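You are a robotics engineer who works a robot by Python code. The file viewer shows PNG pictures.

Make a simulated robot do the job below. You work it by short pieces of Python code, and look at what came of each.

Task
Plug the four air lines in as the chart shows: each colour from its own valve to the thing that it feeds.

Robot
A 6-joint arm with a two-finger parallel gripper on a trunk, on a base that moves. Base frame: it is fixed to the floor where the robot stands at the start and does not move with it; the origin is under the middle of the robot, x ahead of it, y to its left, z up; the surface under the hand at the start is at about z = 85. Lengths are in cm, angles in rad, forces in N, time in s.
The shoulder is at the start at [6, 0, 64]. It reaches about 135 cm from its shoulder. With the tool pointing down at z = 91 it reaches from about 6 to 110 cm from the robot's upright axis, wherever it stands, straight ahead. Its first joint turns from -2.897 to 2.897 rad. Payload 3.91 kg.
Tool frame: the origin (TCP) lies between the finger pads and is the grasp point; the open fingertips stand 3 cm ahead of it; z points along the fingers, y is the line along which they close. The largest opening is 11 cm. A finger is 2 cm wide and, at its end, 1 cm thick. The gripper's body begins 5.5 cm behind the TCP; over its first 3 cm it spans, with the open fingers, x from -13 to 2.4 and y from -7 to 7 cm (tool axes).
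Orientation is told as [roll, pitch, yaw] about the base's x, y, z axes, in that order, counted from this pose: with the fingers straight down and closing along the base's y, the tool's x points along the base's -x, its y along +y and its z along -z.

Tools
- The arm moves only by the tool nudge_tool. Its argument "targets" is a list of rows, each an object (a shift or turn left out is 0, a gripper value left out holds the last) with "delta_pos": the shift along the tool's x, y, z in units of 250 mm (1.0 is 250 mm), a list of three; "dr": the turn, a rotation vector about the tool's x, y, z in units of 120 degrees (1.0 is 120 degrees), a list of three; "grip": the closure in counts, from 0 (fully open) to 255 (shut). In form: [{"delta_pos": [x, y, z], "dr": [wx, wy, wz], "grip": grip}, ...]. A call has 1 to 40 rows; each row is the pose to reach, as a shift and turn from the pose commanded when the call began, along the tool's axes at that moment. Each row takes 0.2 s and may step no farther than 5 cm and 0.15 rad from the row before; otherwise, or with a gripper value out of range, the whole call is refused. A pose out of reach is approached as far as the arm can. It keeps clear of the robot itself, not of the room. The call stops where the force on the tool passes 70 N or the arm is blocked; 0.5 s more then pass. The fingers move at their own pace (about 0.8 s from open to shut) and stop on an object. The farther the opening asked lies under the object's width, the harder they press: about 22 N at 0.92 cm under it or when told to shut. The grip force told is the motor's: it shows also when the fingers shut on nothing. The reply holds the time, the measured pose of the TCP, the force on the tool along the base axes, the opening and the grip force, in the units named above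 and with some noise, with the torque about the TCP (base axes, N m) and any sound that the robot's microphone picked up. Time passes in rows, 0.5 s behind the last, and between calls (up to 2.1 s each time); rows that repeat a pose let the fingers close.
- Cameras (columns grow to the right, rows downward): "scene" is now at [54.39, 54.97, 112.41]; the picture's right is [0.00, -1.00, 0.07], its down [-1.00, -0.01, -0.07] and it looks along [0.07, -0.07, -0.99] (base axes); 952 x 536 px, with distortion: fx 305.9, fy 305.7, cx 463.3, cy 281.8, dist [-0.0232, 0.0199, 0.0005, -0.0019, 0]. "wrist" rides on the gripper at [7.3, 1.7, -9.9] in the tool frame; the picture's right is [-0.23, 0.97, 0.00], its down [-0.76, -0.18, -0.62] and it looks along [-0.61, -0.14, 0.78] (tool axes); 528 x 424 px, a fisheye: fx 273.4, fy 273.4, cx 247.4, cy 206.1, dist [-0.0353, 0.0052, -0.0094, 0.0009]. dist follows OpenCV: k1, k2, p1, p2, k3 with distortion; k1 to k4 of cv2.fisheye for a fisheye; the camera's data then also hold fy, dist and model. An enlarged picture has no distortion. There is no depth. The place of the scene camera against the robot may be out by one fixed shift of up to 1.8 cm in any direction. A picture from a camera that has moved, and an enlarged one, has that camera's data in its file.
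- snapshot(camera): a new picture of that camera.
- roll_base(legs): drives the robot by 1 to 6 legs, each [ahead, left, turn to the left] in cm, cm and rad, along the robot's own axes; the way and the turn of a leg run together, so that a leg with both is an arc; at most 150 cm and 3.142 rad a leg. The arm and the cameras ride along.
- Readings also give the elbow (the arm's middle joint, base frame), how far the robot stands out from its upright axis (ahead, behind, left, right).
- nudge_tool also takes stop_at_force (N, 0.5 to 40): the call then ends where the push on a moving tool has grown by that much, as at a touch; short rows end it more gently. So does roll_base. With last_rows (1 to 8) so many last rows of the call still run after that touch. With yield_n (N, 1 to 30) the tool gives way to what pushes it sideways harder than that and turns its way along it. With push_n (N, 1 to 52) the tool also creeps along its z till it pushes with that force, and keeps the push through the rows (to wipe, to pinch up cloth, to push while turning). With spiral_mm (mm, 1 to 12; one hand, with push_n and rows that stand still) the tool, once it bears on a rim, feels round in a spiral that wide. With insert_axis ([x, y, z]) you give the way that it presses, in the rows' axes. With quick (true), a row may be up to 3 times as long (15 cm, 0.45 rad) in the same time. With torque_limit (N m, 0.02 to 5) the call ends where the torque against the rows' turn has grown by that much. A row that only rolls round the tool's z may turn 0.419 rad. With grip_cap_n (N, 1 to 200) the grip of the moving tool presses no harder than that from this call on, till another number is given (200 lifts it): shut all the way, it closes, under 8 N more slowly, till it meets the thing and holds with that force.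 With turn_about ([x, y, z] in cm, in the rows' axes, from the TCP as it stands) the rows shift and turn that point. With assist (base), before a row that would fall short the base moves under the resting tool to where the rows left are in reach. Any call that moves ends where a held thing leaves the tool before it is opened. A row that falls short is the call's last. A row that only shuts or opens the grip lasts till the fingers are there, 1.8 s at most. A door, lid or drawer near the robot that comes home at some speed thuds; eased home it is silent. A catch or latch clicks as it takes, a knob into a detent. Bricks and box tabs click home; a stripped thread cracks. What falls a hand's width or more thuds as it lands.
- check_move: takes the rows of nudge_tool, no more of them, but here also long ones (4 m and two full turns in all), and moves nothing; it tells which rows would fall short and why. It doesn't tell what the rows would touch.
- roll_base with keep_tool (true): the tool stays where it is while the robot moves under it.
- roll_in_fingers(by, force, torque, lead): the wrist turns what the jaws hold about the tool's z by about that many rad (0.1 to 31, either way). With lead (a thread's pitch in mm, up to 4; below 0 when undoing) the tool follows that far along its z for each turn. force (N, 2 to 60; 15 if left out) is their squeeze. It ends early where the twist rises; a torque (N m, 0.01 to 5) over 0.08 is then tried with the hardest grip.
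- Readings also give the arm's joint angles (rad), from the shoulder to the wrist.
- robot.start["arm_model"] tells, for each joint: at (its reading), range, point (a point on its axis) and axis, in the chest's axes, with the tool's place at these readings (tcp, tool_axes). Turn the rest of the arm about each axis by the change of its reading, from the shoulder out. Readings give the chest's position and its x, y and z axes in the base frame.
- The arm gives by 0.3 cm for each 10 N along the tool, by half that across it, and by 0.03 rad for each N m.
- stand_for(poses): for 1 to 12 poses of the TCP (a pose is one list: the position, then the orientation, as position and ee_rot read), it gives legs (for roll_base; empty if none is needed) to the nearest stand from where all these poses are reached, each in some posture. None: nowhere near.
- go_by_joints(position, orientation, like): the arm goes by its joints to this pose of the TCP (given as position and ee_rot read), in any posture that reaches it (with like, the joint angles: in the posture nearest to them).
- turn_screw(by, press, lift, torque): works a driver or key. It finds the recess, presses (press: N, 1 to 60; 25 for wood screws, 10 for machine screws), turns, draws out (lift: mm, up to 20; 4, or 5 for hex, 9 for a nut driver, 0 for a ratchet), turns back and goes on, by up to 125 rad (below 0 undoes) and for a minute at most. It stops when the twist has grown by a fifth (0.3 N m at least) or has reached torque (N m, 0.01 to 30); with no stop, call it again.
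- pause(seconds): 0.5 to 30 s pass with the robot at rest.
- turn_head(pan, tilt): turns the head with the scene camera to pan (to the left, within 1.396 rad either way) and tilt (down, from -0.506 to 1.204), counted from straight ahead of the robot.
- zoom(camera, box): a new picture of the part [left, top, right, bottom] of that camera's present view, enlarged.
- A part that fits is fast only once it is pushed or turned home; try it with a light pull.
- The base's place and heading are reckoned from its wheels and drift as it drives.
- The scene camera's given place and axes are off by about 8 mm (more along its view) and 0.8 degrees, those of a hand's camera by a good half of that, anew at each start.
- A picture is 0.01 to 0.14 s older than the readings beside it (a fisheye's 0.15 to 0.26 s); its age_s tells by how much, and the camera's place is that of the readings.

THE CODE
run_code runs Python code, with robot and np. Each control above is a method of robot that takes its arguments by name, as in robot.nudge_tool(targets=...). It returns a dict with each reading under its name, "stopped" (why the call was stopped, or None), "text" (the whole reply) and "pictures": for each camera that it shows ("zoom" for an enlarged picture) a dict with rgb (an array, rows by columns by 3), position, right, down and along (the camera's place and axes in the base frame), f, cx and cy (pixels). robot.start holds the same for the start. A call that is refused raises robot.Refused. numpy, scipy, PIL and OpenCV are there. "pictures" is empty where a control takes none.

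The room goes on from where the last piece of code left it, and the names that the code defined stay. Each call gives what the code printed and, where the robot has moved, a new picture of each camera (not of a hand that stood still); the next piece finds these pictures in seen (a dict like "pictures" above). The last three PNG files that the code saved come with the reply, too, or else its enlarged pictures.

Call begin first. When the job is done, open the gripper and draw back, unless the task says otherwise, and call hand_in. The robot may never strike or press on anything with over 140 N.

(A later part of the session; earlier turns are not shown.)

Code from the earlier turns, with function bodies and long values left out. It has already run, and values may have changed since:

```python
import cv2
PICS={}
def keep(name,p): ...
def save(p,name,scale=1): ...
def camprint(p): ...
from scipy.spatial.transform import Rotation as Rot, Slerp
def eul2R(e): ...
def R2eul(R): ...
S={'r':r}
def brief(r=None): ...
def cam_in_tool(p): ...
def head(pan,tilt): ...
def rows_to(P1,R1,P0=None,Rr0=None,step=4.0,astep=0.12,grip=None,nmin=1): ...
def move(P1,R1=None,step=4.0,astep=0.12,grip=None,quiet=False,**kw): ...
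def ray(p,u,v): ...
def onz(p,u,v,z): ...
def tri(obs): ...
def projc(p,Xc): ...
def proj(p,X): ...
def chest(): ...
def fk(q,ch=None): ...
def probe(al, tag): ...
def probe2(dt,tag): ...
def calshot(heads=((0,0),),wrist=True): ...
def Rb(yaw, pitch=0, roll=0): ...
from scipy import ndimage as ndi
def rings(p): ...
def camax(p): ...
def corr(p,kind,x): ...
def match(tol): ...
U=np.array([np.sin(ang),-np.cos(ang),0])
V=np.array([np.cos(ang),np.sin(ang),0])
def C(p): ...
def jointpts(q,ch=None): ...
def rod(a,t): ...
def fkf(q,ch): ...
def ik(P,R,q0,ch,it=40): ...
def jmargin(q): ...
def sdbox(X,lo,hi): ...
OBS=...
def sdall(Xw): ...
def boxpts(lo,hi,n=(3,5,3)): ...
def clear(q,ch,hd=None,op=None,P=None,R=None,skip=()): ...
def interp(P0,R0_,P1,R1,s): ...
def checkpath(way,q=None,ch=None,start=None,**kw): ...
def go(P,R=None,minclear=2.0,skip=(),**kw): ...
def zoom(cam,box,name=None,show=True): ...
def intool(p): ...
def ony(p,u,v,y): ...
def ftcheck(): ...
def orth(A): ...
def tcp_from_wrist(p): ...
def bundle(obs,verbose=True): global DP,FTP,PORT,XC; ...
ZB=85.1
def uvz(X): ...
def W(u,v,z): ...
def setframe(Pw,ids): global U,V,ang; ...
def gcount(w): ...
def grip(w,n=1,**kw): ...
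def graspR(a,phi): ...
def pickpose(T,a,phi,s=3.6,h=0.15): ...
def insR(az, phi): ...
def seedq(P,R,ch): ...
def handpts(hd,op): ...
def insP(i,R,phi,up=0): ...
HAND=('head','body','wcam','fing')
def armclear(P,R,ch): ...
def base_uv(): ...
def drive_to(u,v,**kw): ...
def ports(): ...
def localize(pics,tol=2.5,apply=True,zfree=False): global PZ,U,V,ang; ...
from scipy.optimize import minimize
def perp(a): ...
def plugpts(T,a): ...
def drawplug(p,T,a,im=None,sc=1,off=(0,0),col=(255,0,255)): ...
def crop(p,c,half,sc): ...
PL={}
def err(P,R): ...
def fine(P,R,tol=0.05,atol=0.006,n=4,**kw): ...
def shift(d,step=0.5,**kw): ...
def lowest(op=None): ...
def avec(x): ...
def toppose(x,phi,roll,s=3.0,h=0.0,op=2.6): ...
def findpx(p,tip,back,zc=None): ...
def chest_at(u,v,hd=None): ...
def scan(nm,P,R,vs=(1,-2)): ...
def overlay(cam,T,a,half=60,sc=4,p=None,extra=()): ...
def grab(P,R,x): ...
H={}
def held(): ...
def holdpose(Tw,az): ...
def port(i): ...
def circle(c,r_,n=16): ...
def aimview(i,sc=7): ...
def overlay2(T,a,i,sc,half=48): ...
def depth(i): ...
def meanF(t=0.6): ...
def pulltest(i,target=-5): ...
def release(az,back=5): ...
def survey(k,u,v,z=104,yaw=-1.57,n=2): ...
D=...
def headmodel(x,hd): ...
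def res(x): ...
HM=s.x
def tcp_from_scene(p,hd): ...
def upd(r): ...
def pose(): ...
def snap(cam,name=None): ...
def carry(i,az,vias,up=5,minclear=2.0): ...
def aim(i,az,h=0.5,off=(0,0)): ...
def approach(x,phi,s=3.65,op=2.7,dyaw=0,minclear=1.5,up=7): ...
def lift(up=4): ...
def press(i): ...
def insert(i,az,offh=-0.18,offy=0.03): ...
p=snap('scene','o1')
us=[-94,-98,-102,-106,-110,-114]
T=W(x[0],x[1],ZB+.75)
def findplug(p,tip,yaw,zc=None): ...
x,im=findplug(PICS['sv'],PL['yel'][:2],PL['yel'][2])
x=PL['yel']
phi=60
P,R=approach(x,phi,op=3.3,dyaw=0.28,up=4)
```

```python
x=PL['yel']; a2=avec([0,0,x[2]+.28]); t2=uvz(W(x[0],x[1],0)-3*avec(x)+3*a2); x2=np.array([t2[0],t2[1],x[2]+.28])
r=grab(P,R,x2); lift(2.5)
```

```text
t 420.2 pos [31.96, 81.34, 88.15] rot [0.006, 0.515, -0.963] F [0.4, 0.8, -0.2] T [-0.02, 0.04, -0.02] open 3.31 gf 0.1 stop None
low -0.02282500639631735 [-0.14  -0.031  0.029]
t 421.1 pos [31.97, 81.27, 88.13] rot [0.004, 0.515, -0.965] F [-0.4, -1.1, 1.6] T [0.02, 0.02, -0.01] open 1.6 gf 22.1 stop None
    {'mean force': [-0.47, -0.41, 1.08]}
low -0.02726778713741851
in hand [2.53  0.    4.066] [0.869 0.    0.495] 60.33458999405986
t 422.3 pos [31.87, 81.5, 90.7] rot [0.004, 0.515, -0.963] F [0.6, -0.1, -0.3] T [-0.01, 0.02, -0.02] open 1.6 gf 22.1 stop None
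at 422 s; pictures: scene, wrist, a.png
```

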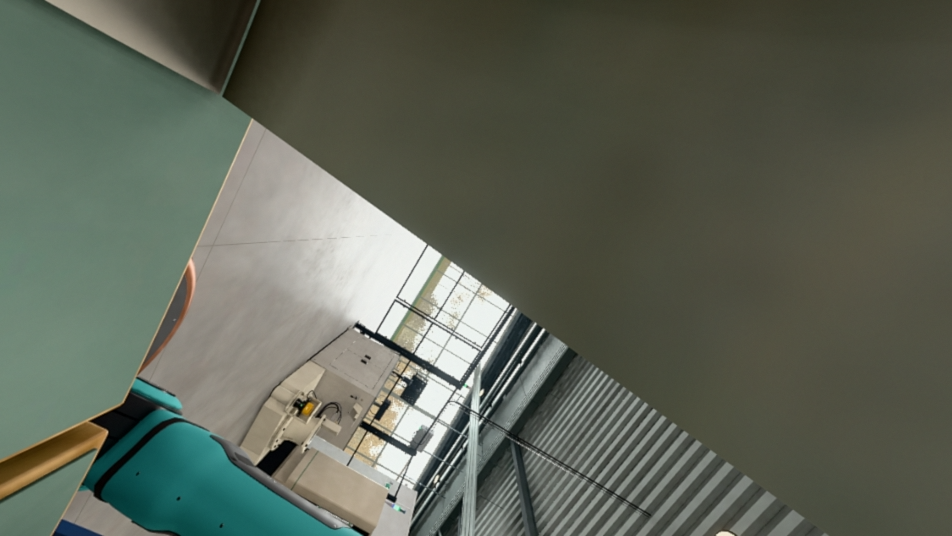

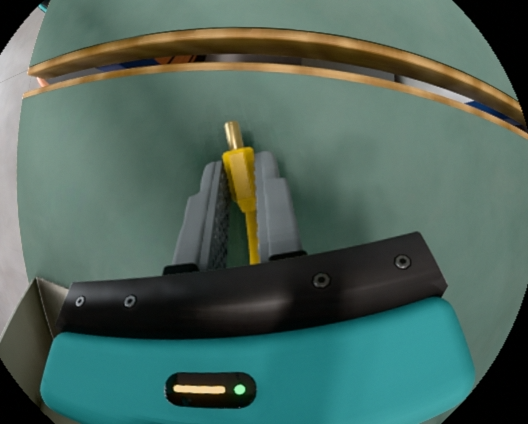

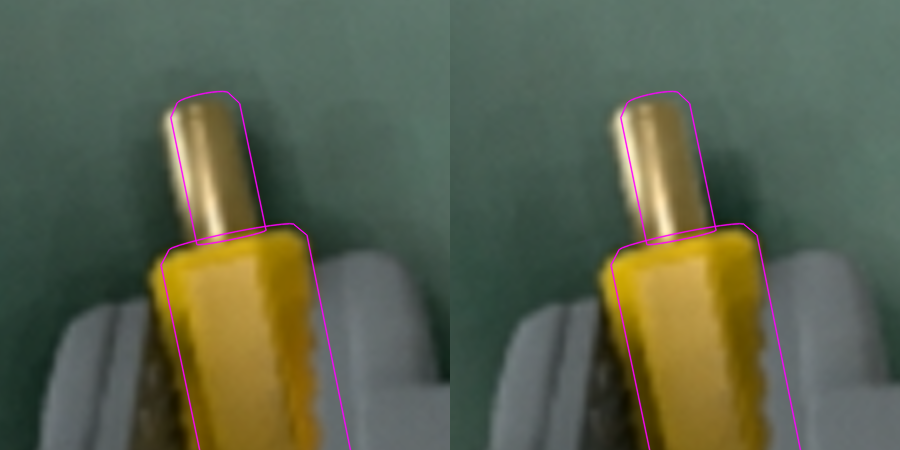

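```python
H['T']=H['T']-0.08*H['a']+np.array([0,-0.03,0])
P,R=pose(); go(W(-68,62,96),R,step=1.5,skip=('fing',),minclear=1.7)
print([clear(S['r']['joint angles'],chest(),hd=(pn,0.4),skip=('fing',)) for pn in(-0.7,0,0.7,1.39)])
head(1.39,0.4)
carry(0,-0.15,[(-63,64,100,0.5)])
aim(0,-0.15,off=(-0.18*np.cos(0.15),0.18*np.sin(0.15)+0.03))
```

```text
clear (4.03, 'fore', 'chart') jm 0.18
t 424.2 pos [35.79, 86.82, 95.96] rot [0.004, 0.515, -0.965] F [-0.1, 0.0, -0.6] T [0.01, 0.02, 0.03] open 1.6 gf 22.1 stop None
[(8.23, 'fore', 'chart'), (8.23, 'fore', 'chart'), (8.23, 'fore', 'chart'), (8.23, 'fore', 'chart')]
head [1.391, 0.4] None None [89.8, 30.5, 30.5, 35.7]
path (True, np.float64(0.24), (9.52, 'fore', 'chart'))
t 435.0 pos [46.23, 69.21, 99.11] rot [-0.003, -1.049, -1.392] F [0.1, 0.4, -0.1] T [0.03, -0.01, -0.01] open 1.6 gf 22.3 stop None
fine 3 [0.08  0.044 0.028] 0.0079
tip-port [-0.131  0.103  0.511] axis [-0.008  0.001 -1.   ]
t 440.4 pos [46.21, 69.54, 94.87] rot [-0.001, -1.045, -1.389] F [-0.4, 0.5, 0.3] T [0.01, 0.0, 0.0] open 1.6 gf 21.9 stop None
at 441 s; pictures: scene, wrist, a.png
```

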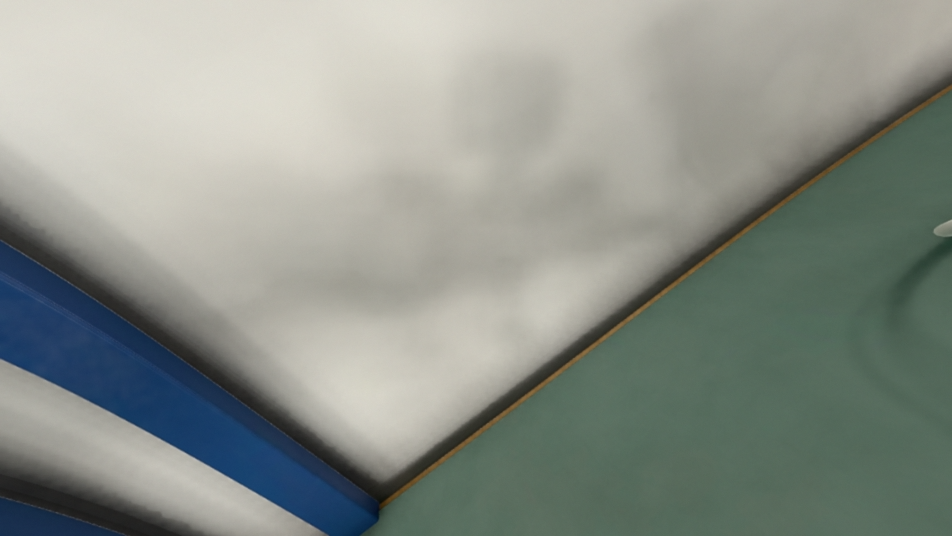

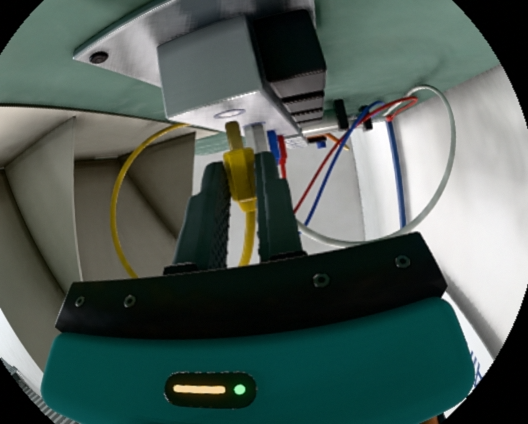

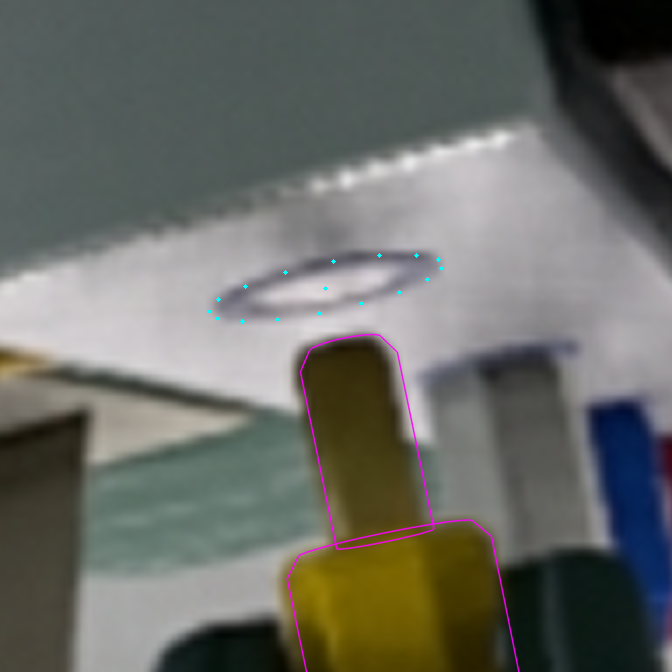

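```python
print(pose()[0],S['r']['position'])
res_=insert(0,-0.15,offh=-0.16,offy=0.02); print(res_)
if res_=='snap':
    ok=pulltest(0); print(ok)
    if ok: release(-0.15)
```

```text
[46.238 69.542 94.79 ] [46.21, 69.54, 94.87]
fine 2 [-0.021 -0.016  0.055] 0.0039
t 445.3 pos [46.05, 69.49, 94.14] rot [0.007, -1.059, -1.399] F [1.0, -1.3, -0.5] T [0.0, -0.05, 0.01] open 1.6 gf 22.1 stop stopped in row 10: the force on the tool changed by as much as was asked; the commanded pose now lies on the row's line, as far along as the tool got
    {'stopped in row 10': "the force on the tool changed by as much as was asked; the commanded pose now lies on the row's line, as far along as the tool got"}
depth [-0.135  0.03  -0.096]
on the rim [ 0.47 -0.59  0.47]
tip-port [-0.139  0.029 -0.08 ] axis [ 0.008  0.002 -1.   ]
False
at 446 s; pictures: scene, wrist, a.png
```

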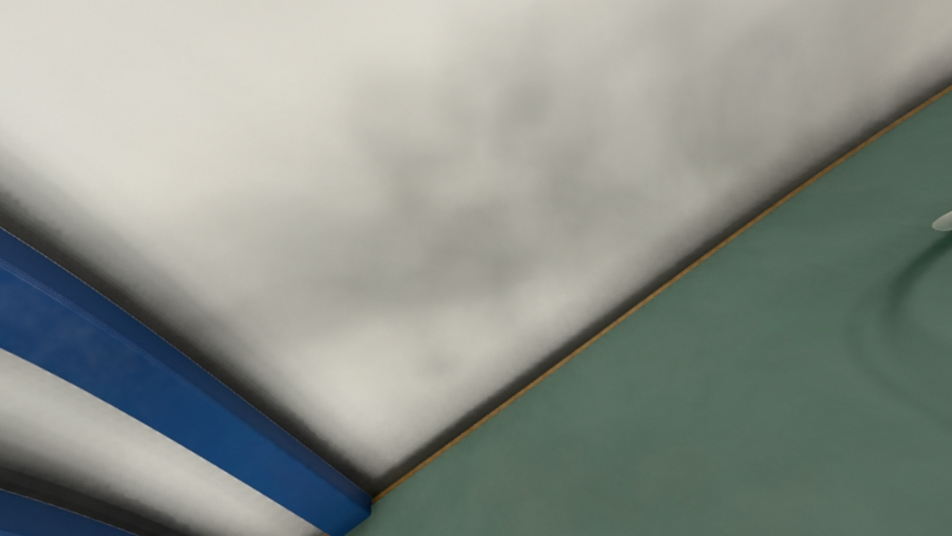

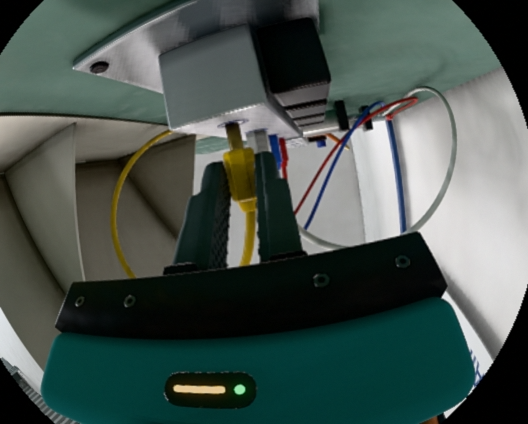

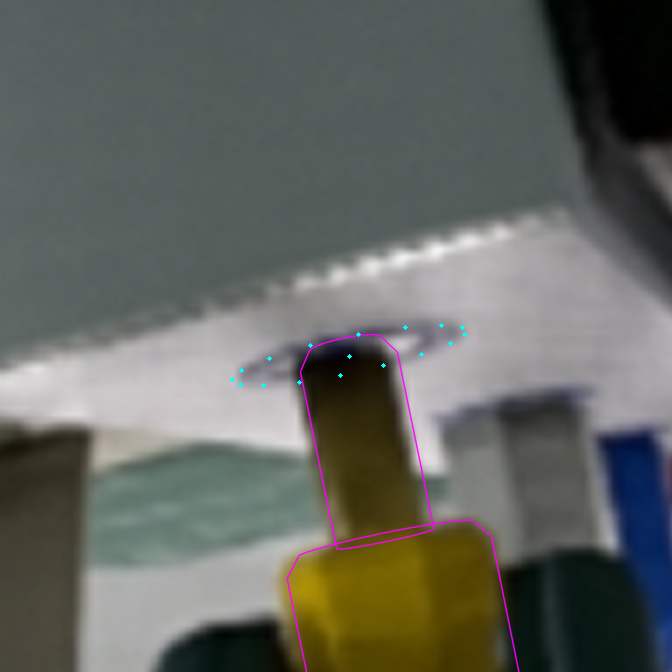

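```python
res_=insert(0,-0.15,offh=-0.02,offy=0.05); print(res_)
if res_=='snap':
    ok=pulltest(0); print(ok)
    if ok: release(-0.15)
```

```text
fine 2 [ 0.069 -0.074 -0.058] 0.0058
t 450.8 pos [46.15, 69.45, 93.7] rot [0.004, -1.058, -1.395] F [0.3, 0.5, 0.2] T [-0.04, -0.06, -0.02] open 1.6 gf 21.9 stop stopped in row 14: the force on the tool changed by as much as was asked; the commanded pose now lies on the row's line, as far along as the tool got
    {'stopped in row 14': "the force on the tool changed by as much as was asked; the commanded pose now lies on the row's line, as far along as the tool got"}
depth [-0.02   0.073 -0.567]
[ 1.84  0.6  -1.11] [-0.021  0.064 -0.559]
t 456.8 pos [46.25, 69.56, 92.8] rot [0.012, -1.07, -1.402] F [0.4, 0.4, 12.3] T [-0.32, -0.1, -0.01] open 1.6 gf 21.6 stop None
    {'heard': 'snap'}
depth [-0.032  0.071 -1.572] snap
tip-port [-0.032  0.071 -1.572] axis [ 0.019  0.004 -1.   ]
snap
  Fz [ 0.26  0.86 13.4 ] depth -1.57
  Fz [-0.92  1.48  3.65] depth -1.58
  Fz [-0.87  2.4  -0.47] depth -1.57
  Fz [-0.28  3.48 -5.75] depth -1.56
  rest [ 0.61  1.33 -2.01]
True
t 463.1 pos [46.16, 69.48, 92.69] rot [0.005, -1.054, -1.396] F [0.1, -0.3, 0.3] T [0.0, 0.01, 0.0] open 2.97 gf 0.1 stop None
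    {'mean force': [0.01, 0.33, -0.38]}
clear (6.87, 'wcam', 'bench') jm 0.94
t 464.7 pos [45.45, 73.26, 95.22] rot [0.005, -1.054, -1.396] F [-0.3, 0.1, 0.4] T [0.03, 0.05, 0.02] open 2.97 gf 0.1 stop None
at 465 s; pictures: scene, wrist, a.png
```

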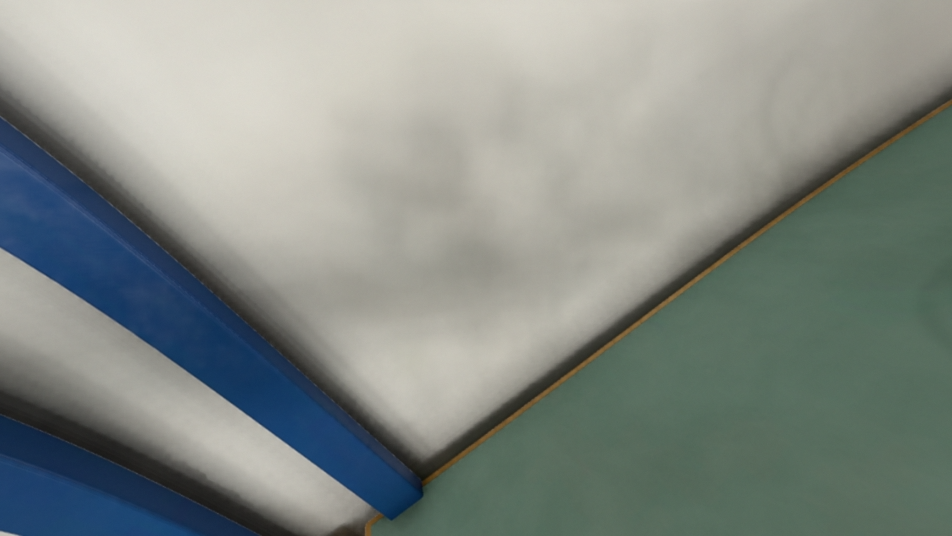

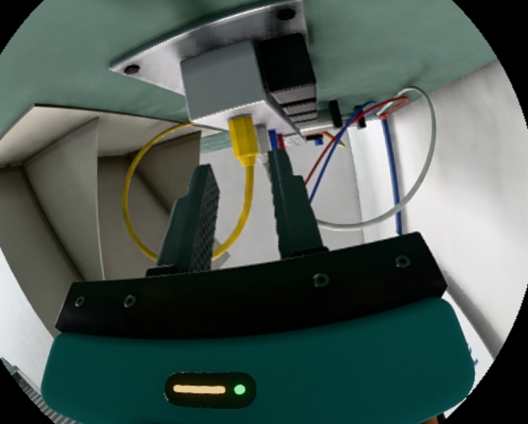

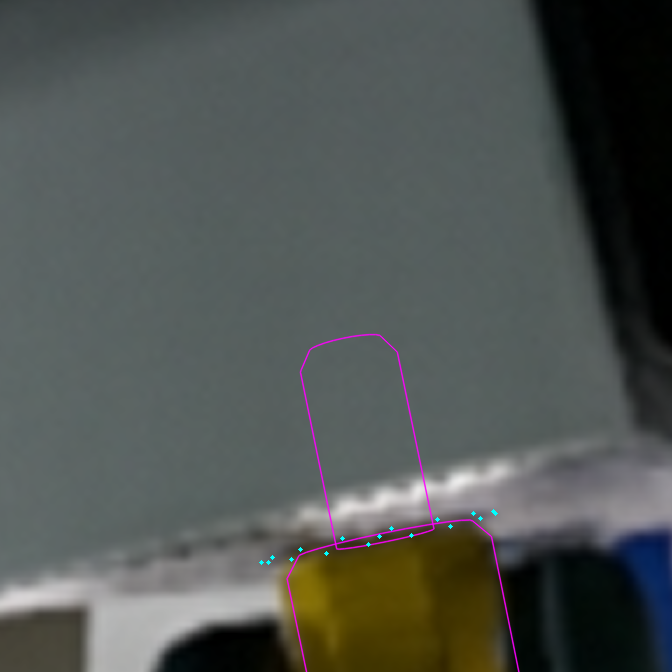

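```python
HLOG=list(D)
def upd(r):
    if 'position' in r:
        S['r']=r; s_=r.get('pictures',{}).get('scene')
        S['x']=tcp_from_scene(s_,r['head pan, tilt']) if s_ else None
        if s_ and np.linalg.norm(r['ft_force'])<3:
            Rr=eul2R(r['ee_rot']); HLOG.append((r['head pan, tilt'],Rr.T@(s_['position']-r['position']),Rr.T@camax(s_)))
    return r
P,R=pose(); go(W(-64,68,100),R,skip=('fing',))
go(W(-74,64,112),Rb(-1.57,0)); head(0,-0.45); save(snap('scene','o1'),'a')
go(W(-92,48,122),Rb(-0.8,-0.2)); go(W(-104,38,125),Rb(0,-0.2))
head(0,0)
drive_to(8,-2)
```

```text
clear (7.81, 'wcam', 'bench') jm 0.79
t 466.8 pos [42.77, 85.08, 99.98] rot [0.005, -1.054, -1.396] F [0.0, 0.3, 0.3] T [0.0, 0.0, 0.0] open 2.97 gf 0.0 stop None
clear (10.13, 'wcam', 'nb') jm 0.32
t 469.3 pos [35.68, 93.19, 111.77] rot [0.003, 0.001, -1.247] F [0.3, -0.1, -1.6] T [0.01, 0.01, -0.01] open 2.97 gf 0.1 stop None
head [-0.002, -0.449] None None [81.1, 30.5, 30.5, 30.5]
clear (14.2, 'head', 'chart') jm 0.33
t 473.2 pos [14.82, 105.24, 121.82] rot [-0.003, -0.207, -0.474] F [-0.2, 0.2, -0.1] T [0.02, -0.01, -0.02] open 2.97 gf 0.1 stop None
clear (22.28, 'upper', 'bench') jm 0.25
t 475.2 pos [1.09, 113.26, 125.38] rot [0.003, -0.203, 0.33] F [-0.4, 0.2, -0.4] T [-0.02, 0.0, -0.03] open 2.97 gf 0.0 stop None
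head [-0.002, 0.002] None None [50.4, 30.5, 30.5, 30.5]
leg [  37.3 -112.8    0. ] clear (14.78, 'fing', 'chart')
t 482.5 pos [38.81, 1.51, 125.3] rot [0.005, -0.203, 0.34] F [-0.4, -0.1, 0.1] T [0.02, 0.02, 0.0] open 2.97 gf 0.0 stop None
base [ 7.114 -0.733 -0.323]
at 483 s; pictures: scene, wrist, a.png
```

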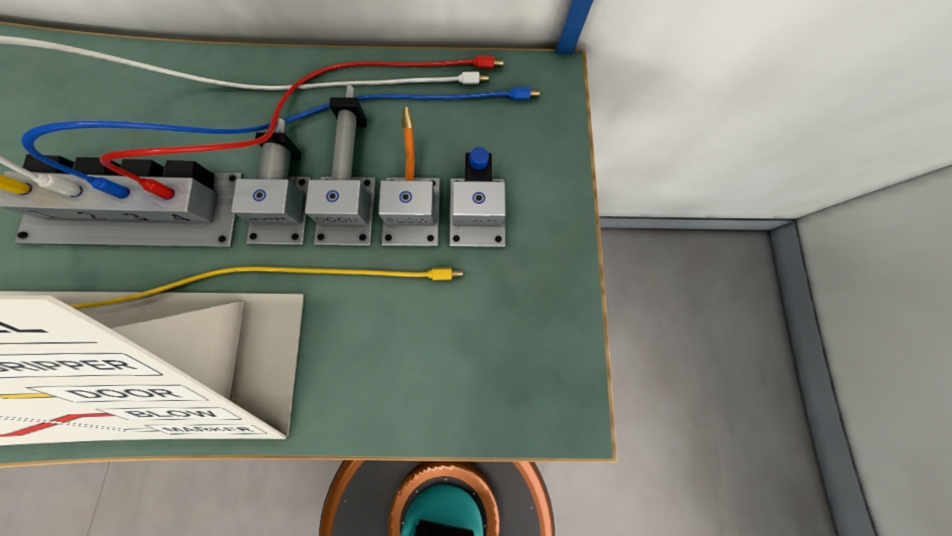

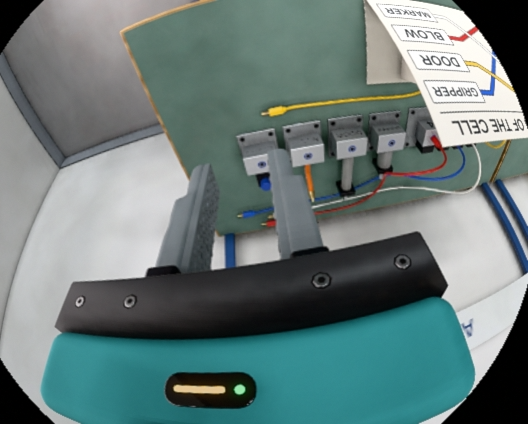

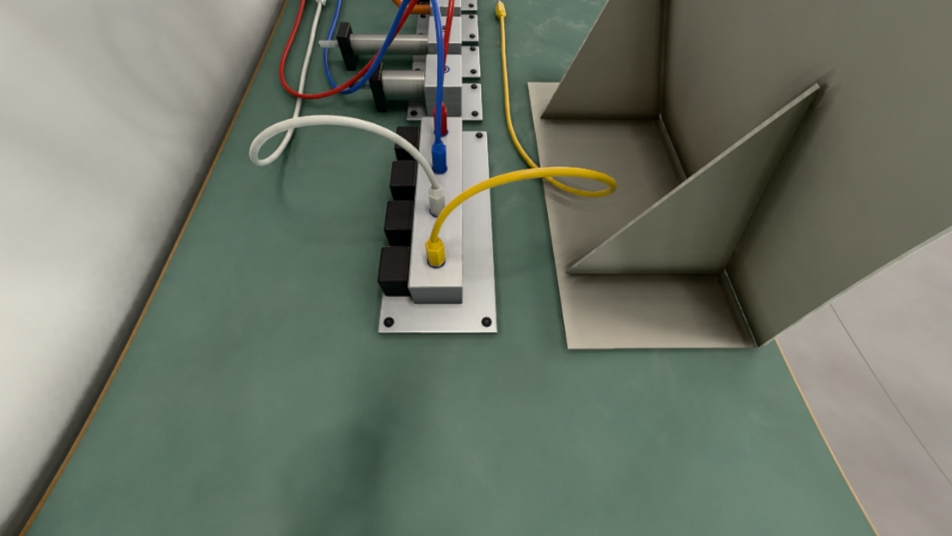

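```python
localize([snap('scene')],tol=4.5)
go(W(10,66,118),Rb(0,0)); p1=snap('scene','R1'); localize([p1]); save(p1,'a')
go(W(-2,78,112),Rb(1.57,0),skip=('fing',)); p2=snap('scene','R2'); localize([p1,p2],zfree=True); print(base_uv())
```

```text
loc n 4 ids [4, 5, 6, 7] shift [ 0.275 -0.739  0.003  0.   ] rms px 0.026961608641001725
frame [-0.699  1.713  0.   ] 18.962776445011016
clear (15.55, 'head', 'sign') jm 0.23
t 485.4 pos [65.16, 13.47, 118.24] rot [0.003, 0.001, 0.336] F [0.2, -0.2, 0.0] T [-0.01, 0.04, 0.04] open 2.97 gf 0.1 stop None
loc n 4 ids [4, 5, 6, 7] shift [-0.006 -0.012 -0.001  0.001] rms px 0.03817690466855595
frame [-0.719  1.738  0.   ] 18.928782724354047
clear (10.4, 'wrist', 'sign') jm 0.23
t 488.8 pos [72.36, 29.1, 111.72] rot [0.002, 0.005, 1.893] F [-0.1, -0.6, 1.2] T [0.03, -0.02, -0.04] open 2.97 gf 0.0 stop None
loc n 7 ids [4, 5, 6, 7] shift [-0.001  0.001 -0.     0.006] rms px 0.046784822399462335
frame [-0.723  1.747  0.   ] 18.921540300168513
(np.float64(6.183509876774928), np.float64(-0.7636941696186512), np.float64(-0.3252431777867367))
at 489 s; pictures: scene, wrist, a.png
```

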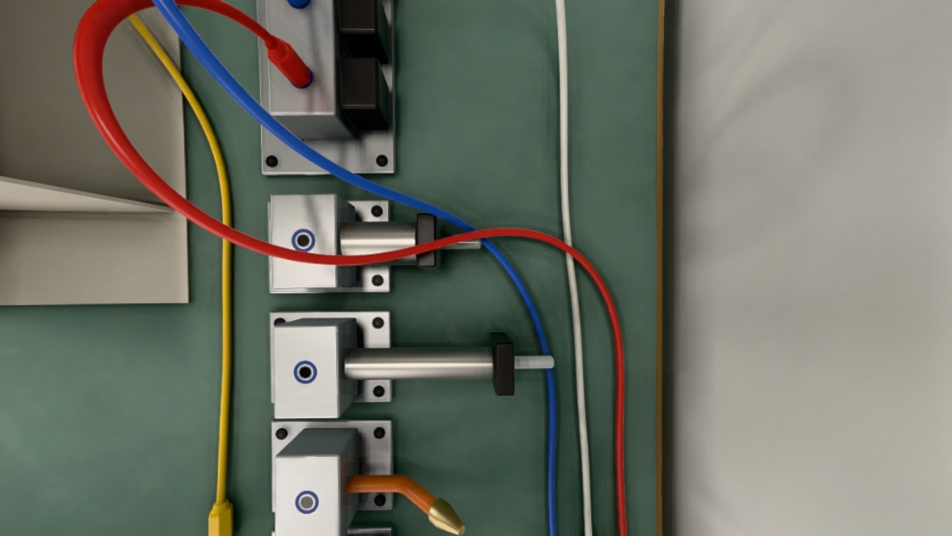

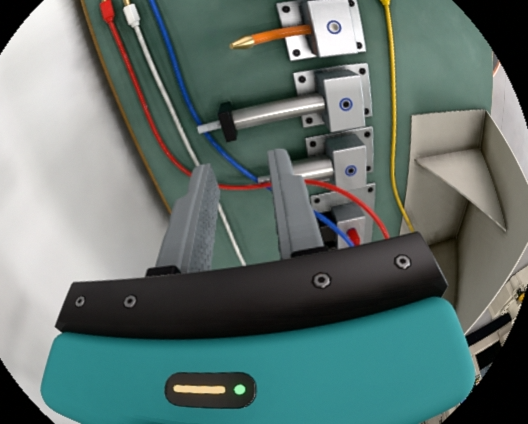

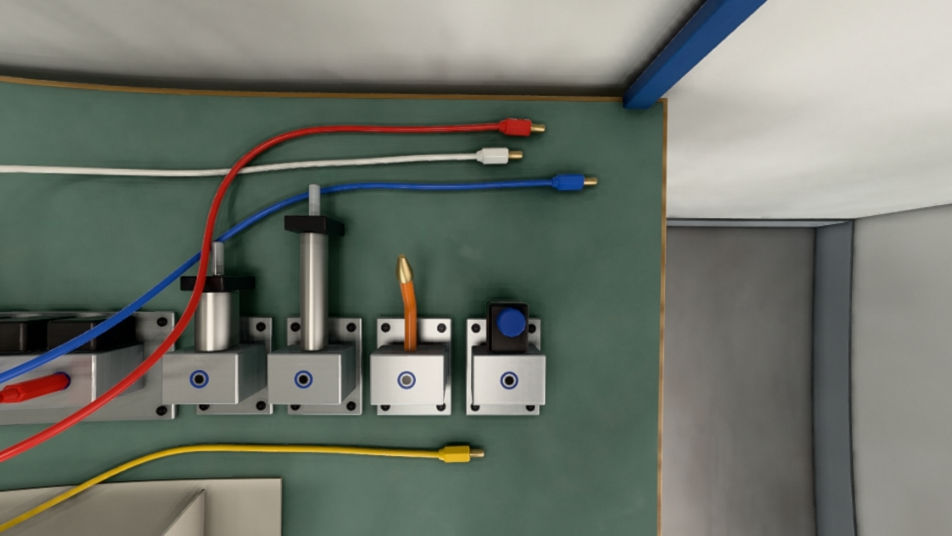

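```python
q1,q2=C(PICS['R1']),C(PICS['R2'])
def cmask(im,k):
    f=im.astype(float); r_,g,b=f[...,0],f[...,1],f[...,2]
    if k=='red': return (r_>1.9*g)&(r_>1.9*b)&(r_>60)&(g<b*1.7+12)
    if k=='bl': return (b>1.7*r_)&(b>1.3*g)&(b>60)
    if k=='yel': return (r_>2.2*b)&(g>2*b)&(g>0.68*r_)&(r_>90)
def tube3d(qa,qb,k,pts):
    dt=ndi.distance_transform_edt(cmask(qb['rgb'],k)); out=[]
    for u,v in pts:
        o,d=ray(qa,u,v); zs=np.arange(ZB,110,0.05); X=o+d*((zs-o[2])/d[2])[:,None]; px=proj(qb,X)
        val=ndi.map_coordinates(dt,[px[:,1],px[:,0]],order=1); lab,n=ndi.label(val>0.5)
        out.append([uvz(X[lab==j].mean(0)).round(1).tolist() for j in range(1,n+1)])
    return out
for a in tube3d(q1,q2,'red',[(60,425),(130,380),(182,325),(204,270),(213,215),(232,175),(270,142),(330,129)]): print('red',a)
for a in tube3d(q1,q2,'bl',[(60,347),(130,310),(180,270),(240,227),(280,206),(350,187),(420,186)]): print('bl',a)
for nm,a,b in[('rod2',(314,185),(553,362)),('nozzle',(402,256),(463,533))]:
    X,e=tri([(q1,*a),(q2,*b)]); print(nm,uvz(X),e)
print(uvz(onz(q2,548,340,ZB+.3)),uvz(onz(q2,551,390,ZB+.3)),uvz(onz(q2,577,360,ZB+.3)))
for k,t,b in[('red',(545,128),(500,126)),('wh',(523,154),(478,156)),('bl',(597,181),(553,183)),('yel',(484,453),(440,454))]:
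    x,im=findpx(PICS['R1'],t,b); PL[k]=x; print(k,x)
zoom('scene',[400,200,680,440]);
```

```text
red [[-15.9, 66.4, 99.8]]
red [[-14.6, 68.3, 97.4]]
red [[-14.3, 71.7, 93.7]]
red [[-15.9, 76.4, 89.7]]
red [[-17.0, 82.3, 87.2]]
red [[-16.0, 86.9, 85.9]]
red [[-11.7, 90.5, 86.1]]
red [[-4.1, 90.8, 88.6]]
bl [[-19.2, 70.7, 97.3], [-15.1, 71.4, 100.5]]
bl [[-18.7, 72.9, 93.6]]
bl [[-18.0, 76.4, 89.9]]
bl [[-15.0, 81.2, 86.1]]
bl [[-10.9, 83.6, 85.6]]
bl [[-1.2, 84.2, 91.0]]
bl [[5.0, 85.2, 88.4]]
rod2 [-6.045 85.355 87.993] [0.05, 0.05]
nozzle [ 4.062 77.752 93.049] [0.07, 0.07]
[-7.347 85.727 85.4  ] [-2.706 86.014 85.4  ] [-5.466 88.423 85.4  ]
red [18.171 92.486  6.242]
wh [15.781 89.538  0.043]
bl [24.075 86.723  0.042]
yel [11.758 56.169  0.031]
at 489 s; pictures: 733_zoom.png
```

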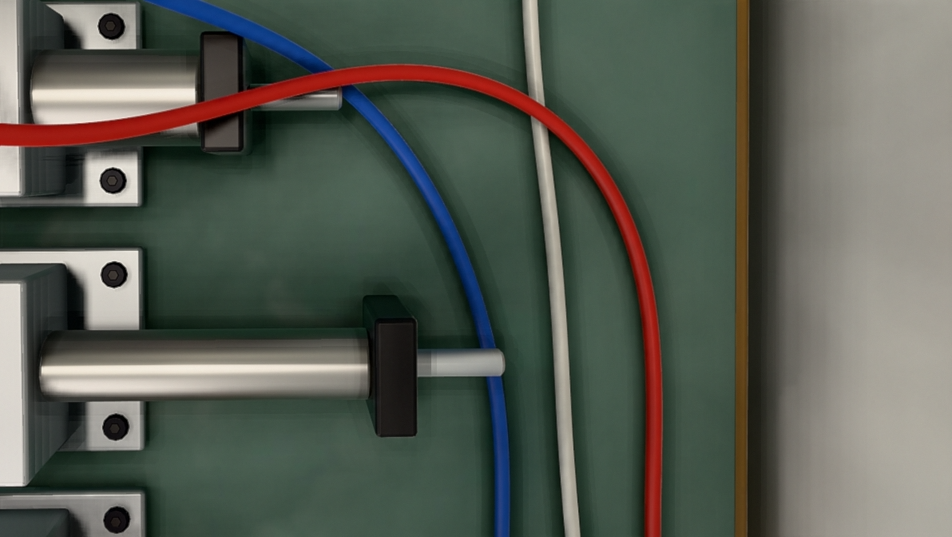

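```python
def handpts(hd,op):
    pan,tilt=hd
    Rh=rod([1,0,0],-pan)@rod([0,1,0],tilt)
    Hd=boxpts([-4.25,-3.3,2],[-0.8,3.3,8.8],(3,4,5))@Rh.T+[-8.5,0,-13]; w=max(5.8,op/2+1.5)
    B=boxpts([-2.4,-w,-13],[2.4,w,-5.5],(3,7,4)); Wc=np.r_[boxpts([5,-1.3,-13],[9.9,4.7,-11],(3,4,2)),boxpts([5,-1.3,-9],[8,4.7,-8.3],(2,4,1))]
    F=np.r_[boxpts([-1,op/2,-5],[1,op/2+1,3.05],(2,2,5)),boxpts([-1,-op/2-1,-5],[1,-op/2,3.05],(2,2,5))]
    return {'head':Hd,'body':B,'wcam':Wc,'fing':F}
OBS['nozzle']=([3,69,80],[5,78.3,93.5]); OBS['cyl2']=([-8.5,69,80],[-3.6,82.8,90.3]); OBS['rod2']=([-6.6,82,80],[-5.5,85.5,88.6]); OBS['cyl1']=([-18.5,69,80],[-13.6,76.8,90.3]); OBS['knob']=([11.7,69,80],[16.2,74,92.3])
X,e=tri([(q1,512,321),(C(PICS['wall1']),0,0)]) if 0 else (None,None)
head(0,0.4); go(W(22,78,112),Rb(1.57,0)); head(1.39,0.4)
for du in(2,4,2,0): move(W(22+du,78,112),Rb(1.57,0),quiet=True)
head(-1.39,0.4)
for du in(2,4,2,0,2,4): move(W(22+du,78,112),Rb(1.57,0),quiet=True)
head(1.39,0.4)
for du in(2,0,2,4): move(W(22+du,78,112),Rb(1.57,0),quiet=True)
for hd in((0,0),(0,0.4),(1.39,0.4),(-1.39,0.4)):
    L=[(t-headmodel(HM,h)[0],Rot.from_matrix(orth(A)@headmodel(HM,h)[1].T).as_rotvec()) for h,t,A in HLOG if np.abs(np.array(h)-hd).max()<0.01]
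    print(hd,len(L),np.mean([l[0] for l in L],0),np.std([l[0] for l in L],0),np.mean([l[1] for l in L],0).round(4))
survey('bl',27,79,106,yaw=1.57)
x=PL['bl']
for ph in(54,58):
    P,R=pickpose(W(x[0],x[1],0),avec(x),ph); qq=seedq(P,R,chest()); print(ph,qq,clear(qq,chest(),skip=HAND),[clear(qq,chest(),hd=hd,skip=('fing',)) for hd in((1.39,.4),(-1.39,.4))])
    for az in(np.pi,np.pi-0.4):
        R=insR(az,ph); P=insP(4,R,ph); qq=seedq(P,R,chest()); print('   ',az,qq,clear(qq,chest(),skip=HAND),[clear(qq,chest(),hd=hd,skip=('fing',)) for hd in((1.39,.4),(-1.39,.4))])
```

```text
head [-0.002, 0.401] None None [78.1, 30.5, 45.1, 30.5]
clear (10.37, 'body', 'sign') jm 0.28
t 492.1 pos [80.31, 6.23, 112.14] rot [-0.006, -0.002, 1.9] F [-0.6, 0.4, -0.2] T [0.05, 0.0, 0.0] open 2.97 gf 0.1 stop None
head [1.389, 0.401] None None [86.0, 30.5, 30.5, 30.5]
head [-1.389, 0.401] None None [86.2, 30.5, 30.5, 30.5]
head [1.389, 0.401] None None [87.1, 30.5, 30.5, 30.5]
(0, 0) 11 [-0.008 -0.008  0.002] [0.047 0.048 0.043] [ 0. -0. -0.]
(0, 0.4) 6 [ 0.005  0.01  -0.002] [0.052 0.046 0.035] [ 0.001  0.    -0.   ]
numpy/_core/fromnumeric.py:3860: RuntimeWarning: Mean of empty slice.
  return _methods._mean(a, axis=axis, dtype=dtype,
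numpy/_core/_methods.py:144: RuntimeWarning: invalid value encountered in scalar divide
  ret = ret.dtype.type(ret / rcount)
numpy/_core/_methods.py:222: RuntimeWarning: Degrees of freedom <= 0 for slice
  ret = _var(a, axis=axis, dtype=dtype, out=out, ddof=ddof,
numpy/_core/_methods.py:180: RuntimeWarning: invalid value encountered in divide
  arrmean = um.true_divide(arrmean, div, out=arrmean,
numpy/_core/_methods.py:214: RuntimeWarning: invalid value encountered in scalar divide
  ret = ret.dtype.type(ret / rcount)
(1.39, 0.4) 0 nan nan nan
(-1.39, 0.4) 0 nan nan nan
head [0.0, 0.0] None None [87.3, 30.5, 30.5, 30.5]
loc n 4 ids [6, 7] shift [ 0.001 -0.007  0.    -0.   ] rms px 0.004126026977930177
frame [-0.722  1.74   0.   ] 18.92156849340417
base [ 6.18 -0.76 -0.33]
[24.075 86.723  0.042] [array([24.082, 86.726,  0.041]), array([24.08 , 86.725,  0.041])]
54 [-0.338  0.404  0.     1.467 -0.656  1.312 -1.412] (5.7, 'wrist', 'wall') [(-0.37, 'head', 'nozzle'), (1.62, 'head', 'wall')]
    3.141592653589793 [-0.424  0.077  0.     1.897  1.004  1.261 -1.853] (4.69, 'wrist', 'nozzle') [(1.7, 'wcam', 'devs'), (1.7, 'wcam', 'devs')]
    2.741592653589793 [-0.463 -0.038  0.     2.025  1.079  0.905 -1.637] (5.9, 'wrist', 'devs') [(2.47, 'wcam', 'devs'), (2.47, 'wcam', 'devs')]
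58 [-0.321  0.402  0.     1.454 -0.583  1.305 -1.453] (5.65, 'wrist', 'wall') [(0.44, 'head', 'nozzle'), (1.59, 'head', 'wall')]
    3.141592653589793 [-0.409  0.083  0.     1.916  1.077  1.282 -1.902] (3.6, 'wrist', 'nozzle') [(0.54, 'wcam', 'devs'), (0.54, 'wcam', 'devs')]
    2.741592653589793 [-0.449 -0.037  0.     2.05   1.184  0.914 -1.728] (5.03, 'wrist', 'devs') [(1.74, 'wcam', 'devs'), (1.74, 'wcam', 'devs')]
at 515 s; pictures: scene, wrist, b.png
```

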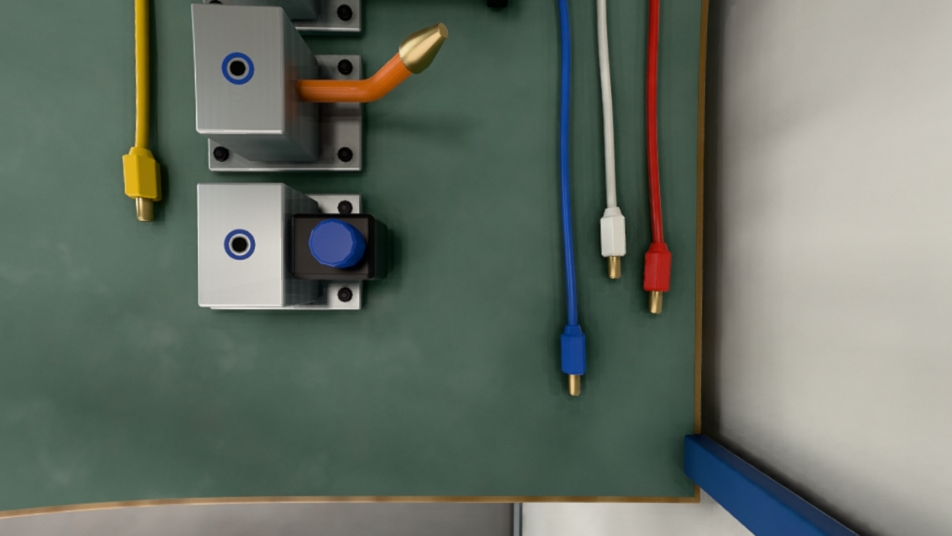

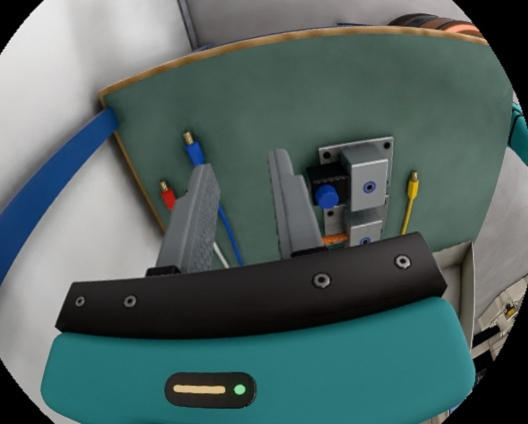

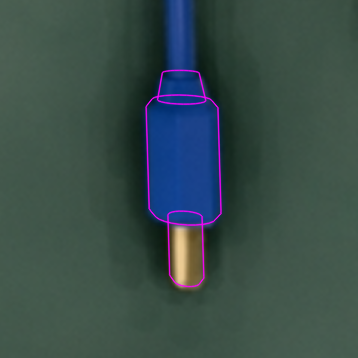

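```python
def pose():
    if S.get('x') is None:
        s_=robot.snapshot(camera='scene')['pictures']['scene']; r=S['r']; S['x']=tcp_from_scene(s_,r['head pan, tilt'])
        if np.linalg.norm(r['ft_force'])<3:
            Rr=eul2R(r['ee_rot']); HLOG.append((r['head pan, tilt'],Rr.T@(s_['position']-r['position']),Rr.T@camax(s_)))
    return S['x'][0].copy(),S['x'][1].copy()
def headstats():
    for hd in((0,0),(0,0.4),(1.39,0.4),(-1.39,0.4)):
        L=[(t-headmodel(HM,h)[0],Rot.from_matrix(orth(A)@headmodel(HM,h)[1].T).as_rotvec()) for h,t,A in HLOG if np.abs(np.array(h)-hd).max()<0.01]
        if L: print(hd,len(L),np.mean([l[0] for l in L],0),np.std([l[0] for l in L],0),np.mean([l[1] for l in L],0).round(4))
def turned(x,dy):
    t=uvz(W(x[0],x[1],0)-3*avec(x)+3*avec([0,0,x[2]+dy])); return np.array([t[0],t[1],x[2]+dy])
head(-1.39,0.4)
for du in(1,2,3,2,1,0,1,2): move(W(27-du,79,106),Rb(1.57,0),quiet=True); pose()
head(1.39,0.4)
for du in(1,2,3,2,1,0,1,2): move(W(27-du,79,106),Rb(1.57,0),quiet=True); pose()
headstats()
x=PL['bl']
for ph in(54,56):
  for dy in(-0.15,-0.22,-0.3):
    x2=turned(x,dy); P,R=pickpose(W(x2[0],x2[1],0),avec(x2),ph,s=3.65,h=0); qq=seedq(P,R,chest()); print(ph,dy,clear(qq,chest(),skip=HAND),clear(qq,chest(),hd=(1.39,.4),skip=('fing',)))
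```

```text
head [-1.389, 0.401] None None [88.9, 30.5, 30.5, 30.5]
head [1.389, 0.401] None None [87.7, 30.5, 30.5, 30.5]
(0, 0) 11 [-0.008 -0.008  0.002] [0.047 0.048 0.043] [ 0. -0. -0.]
(0, 0.4) 6 [ 0.005  0.01  -0.002] [0.052 0.046 0.035] [ 0.001  0.    -0.   ]
(1.39, 0.4) 9 [0.07  0.039 0.006] [0.074 0.053 0.03 ] [ 0.001 -0.001 -0.   ]
(-1.39, 0.4) 9 [ 0.04  -0.011 -0.006] [0.051 0.042 0.047] [ 0.001  0.001 -0.   ]
54 -0.15 (3.8, 'wrist', 'wall') (0.32, 'head', 'nozzle')
54 -0.22 (2.85, 'wrist', 'wall') (1.54, 'head', 'nozzle')
54 -0.3 (1.79, 'wrist', 'wall') (1.79, 'wrist', 'wall')
56 -0.15 (3.88, 'wrist', 'wall') (0.29, 'head', 'nozzle')
56 -0.22 (2.98, 'wrist', 'wall') (1.49, 'head', 'nozzle')
56 -0.3 (1.96, 'wrist', 'wall') (1.96, 'wrist', 'wall')
at 532 s; pictures: scene, wrist
```

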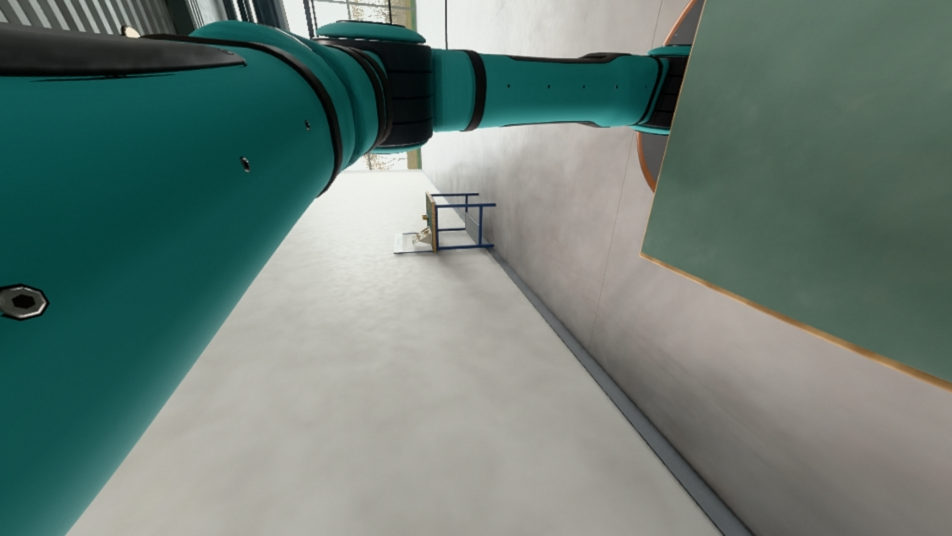

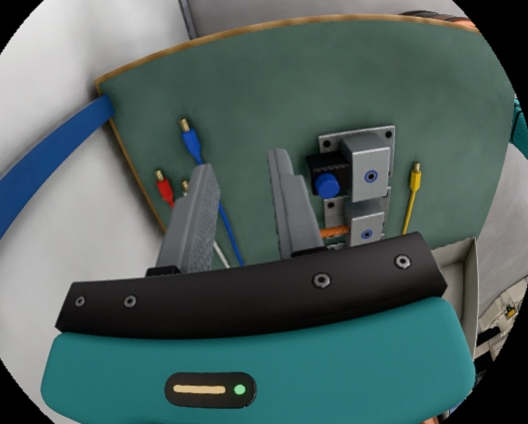

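```python
phi=54; x=PL['bl']; dy=-0.25; x2=turned(x,dy)
go(W(22,85,100),graspR(avec(x2),70),skip=('fing',))
P,R=approach(x,phi,op=3.1,dyaw=dy,up=6)
r=grab(P,R,x2); lift(2.0)
```

```text
clear (3.17, 'wrist', 'sign') jm 0.42
t 533.9 pos [86.88, 8.76, 100.15] rot [-0.007, 0.35, 1.69] F [0.6, 0.8, -0.7] T [0.0, 0.02, 0.0] open 2.97 gf 0.1 stop None
t 534.7 pos [86.98, 8.75, 99.97] rot [-0.004, 0.35, 1.689] F [-0.1, -0.3, -0.6] T [-0.01, -0.02, 0.01] open 3.08 gf 0.0 stop None
    {'mean force': [-0.01, -0.09, 0.09]}
to bottom (True, np.float64(0.45), (2.07, 'head', 'nozzle'))
fine 2 [ 0.001 -0.042 -0.027] 0.0105
t 540.6 pos [87.84, 11.53, 88.25] rot [-0.004, 0.626, 1.687] F [-0.4, 0.0, 0.6] T [-0.01, -0.01, -0.02] open 3.08 gf 0.1 stop None
low 0.02158300959143844 [ 0.055 -0.08   0.072]
t 541.5 pos [87.86, 11.51, 88.26] rot [-0.003, 0.63, 1.688] F [-0.7, 0.3, 2.1] T [-0.06, -0.01, 0.02] open 1.61 gf 22.2 stop None
    {'mean force': [-0.75, 0.43, 1.1]}
low 0.03836044265963778
in hand [2.337 0.    4.491] [0.809 0.    0.588] 53.98669118626645
t 542.6 pos [87.92, 11.51, 90.25] rot [-0.002, 0.63, 1.688] F [0.3, -0.2, -0.7] T [0.0, 0.0, -0.02] open 1.61 gf 21.9 stop None
at 543 s; pictures: scene, wrist, b.png, a.png
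```

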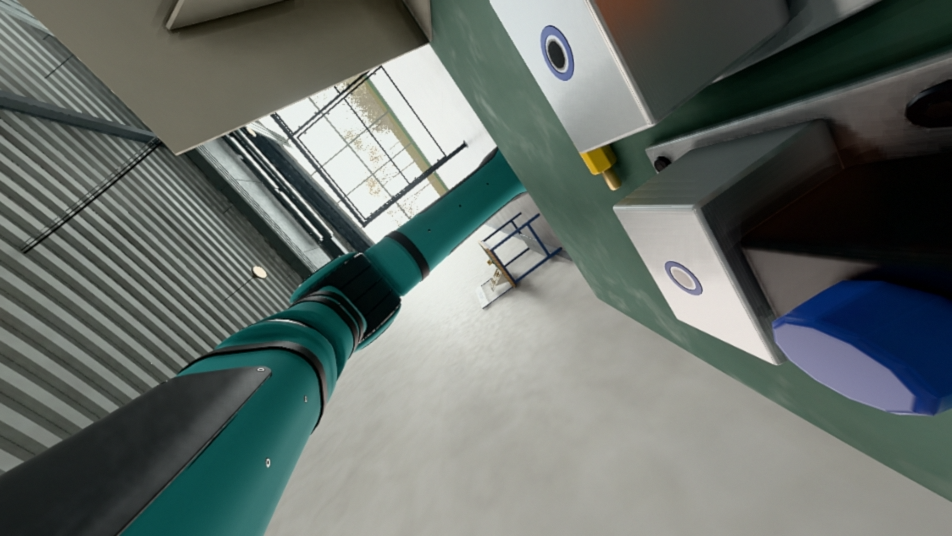

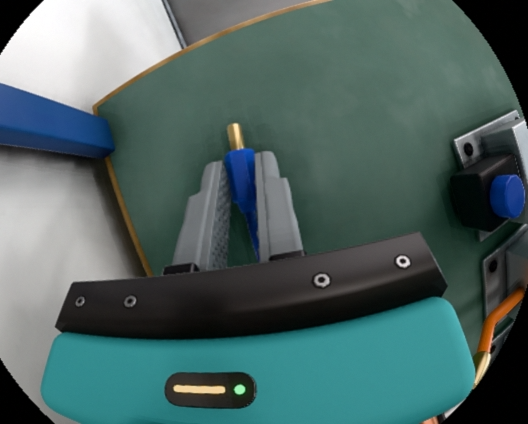

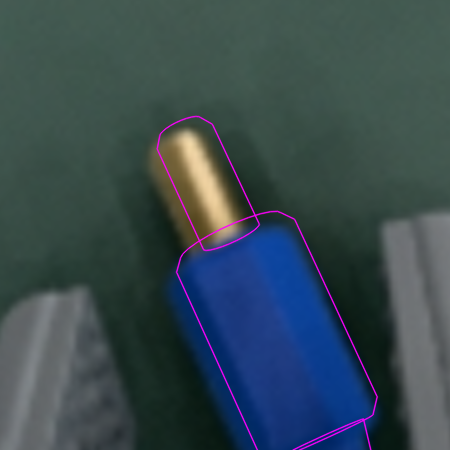

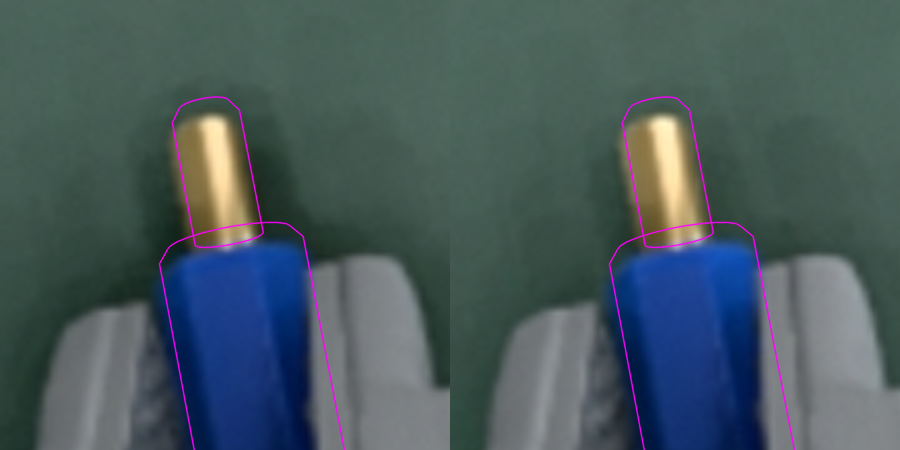

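```python
H['T']=H['T']-0.19*H['a']
P,R=pose(); print(uvz(P))
go(W(17,87.6,96),Rb(1.57-0.15,0.55),step=1.5,skip=('fing',),minclear=1.5)
go(W(12,88.3,100),Rb(1.57,0.2),step=1.5,astep=0.08,skip=('fing',),minclear=1.5)
go(W(8,88.3,101),Rb(1.57,-0.3),step=1.5,astep=0.08,skip=('fing',),minclear=1.5)
```

```text
[19.597 86.915 90.224]
clear (2.57, 'head', 'nozzle') jm 0.45
t 544.3 pos [87.7, 14.19, 95.84] rot [-0.001, 0.553, 1.75] F [0.2, -0.5, 0.0] T [-0.04, 0.0, -0.01] open 1.61 gf 21.7 stop None
Traceback (most recent call last):
  File "code71", line 4, in <module>
    go(W(12,88.3,100),Rb(1.57,0.2),step=1.5,astep=0.08,skip=('fing',),minclear=1.5)
    ~~^^^^^^^^^^^^^^^^^^^^^^^^^^^^^^^^^^^^^^^^^^^^^^^^^^^^^^^^^^^^^^^^^^^^^^^^^^^^^
  File "code16", line 76, in go
    if not ok or jm<0.02 or w[0]<minclear: raise Exception(('unsafe',ok,jm,w,q))
                                           ^^^^^^^^^^^^^^^^^^^^^^^^^^^^^^^^^^^^^
Exception: ('unsafe', True, np.float64(0.45), (1.16, 'wrist', 'sign'), array([-0.332,  0.424,  0.   ,  1.157, -0.202,  1.561, -1.562]))
at 544 s; pictures: scene, wrist
```

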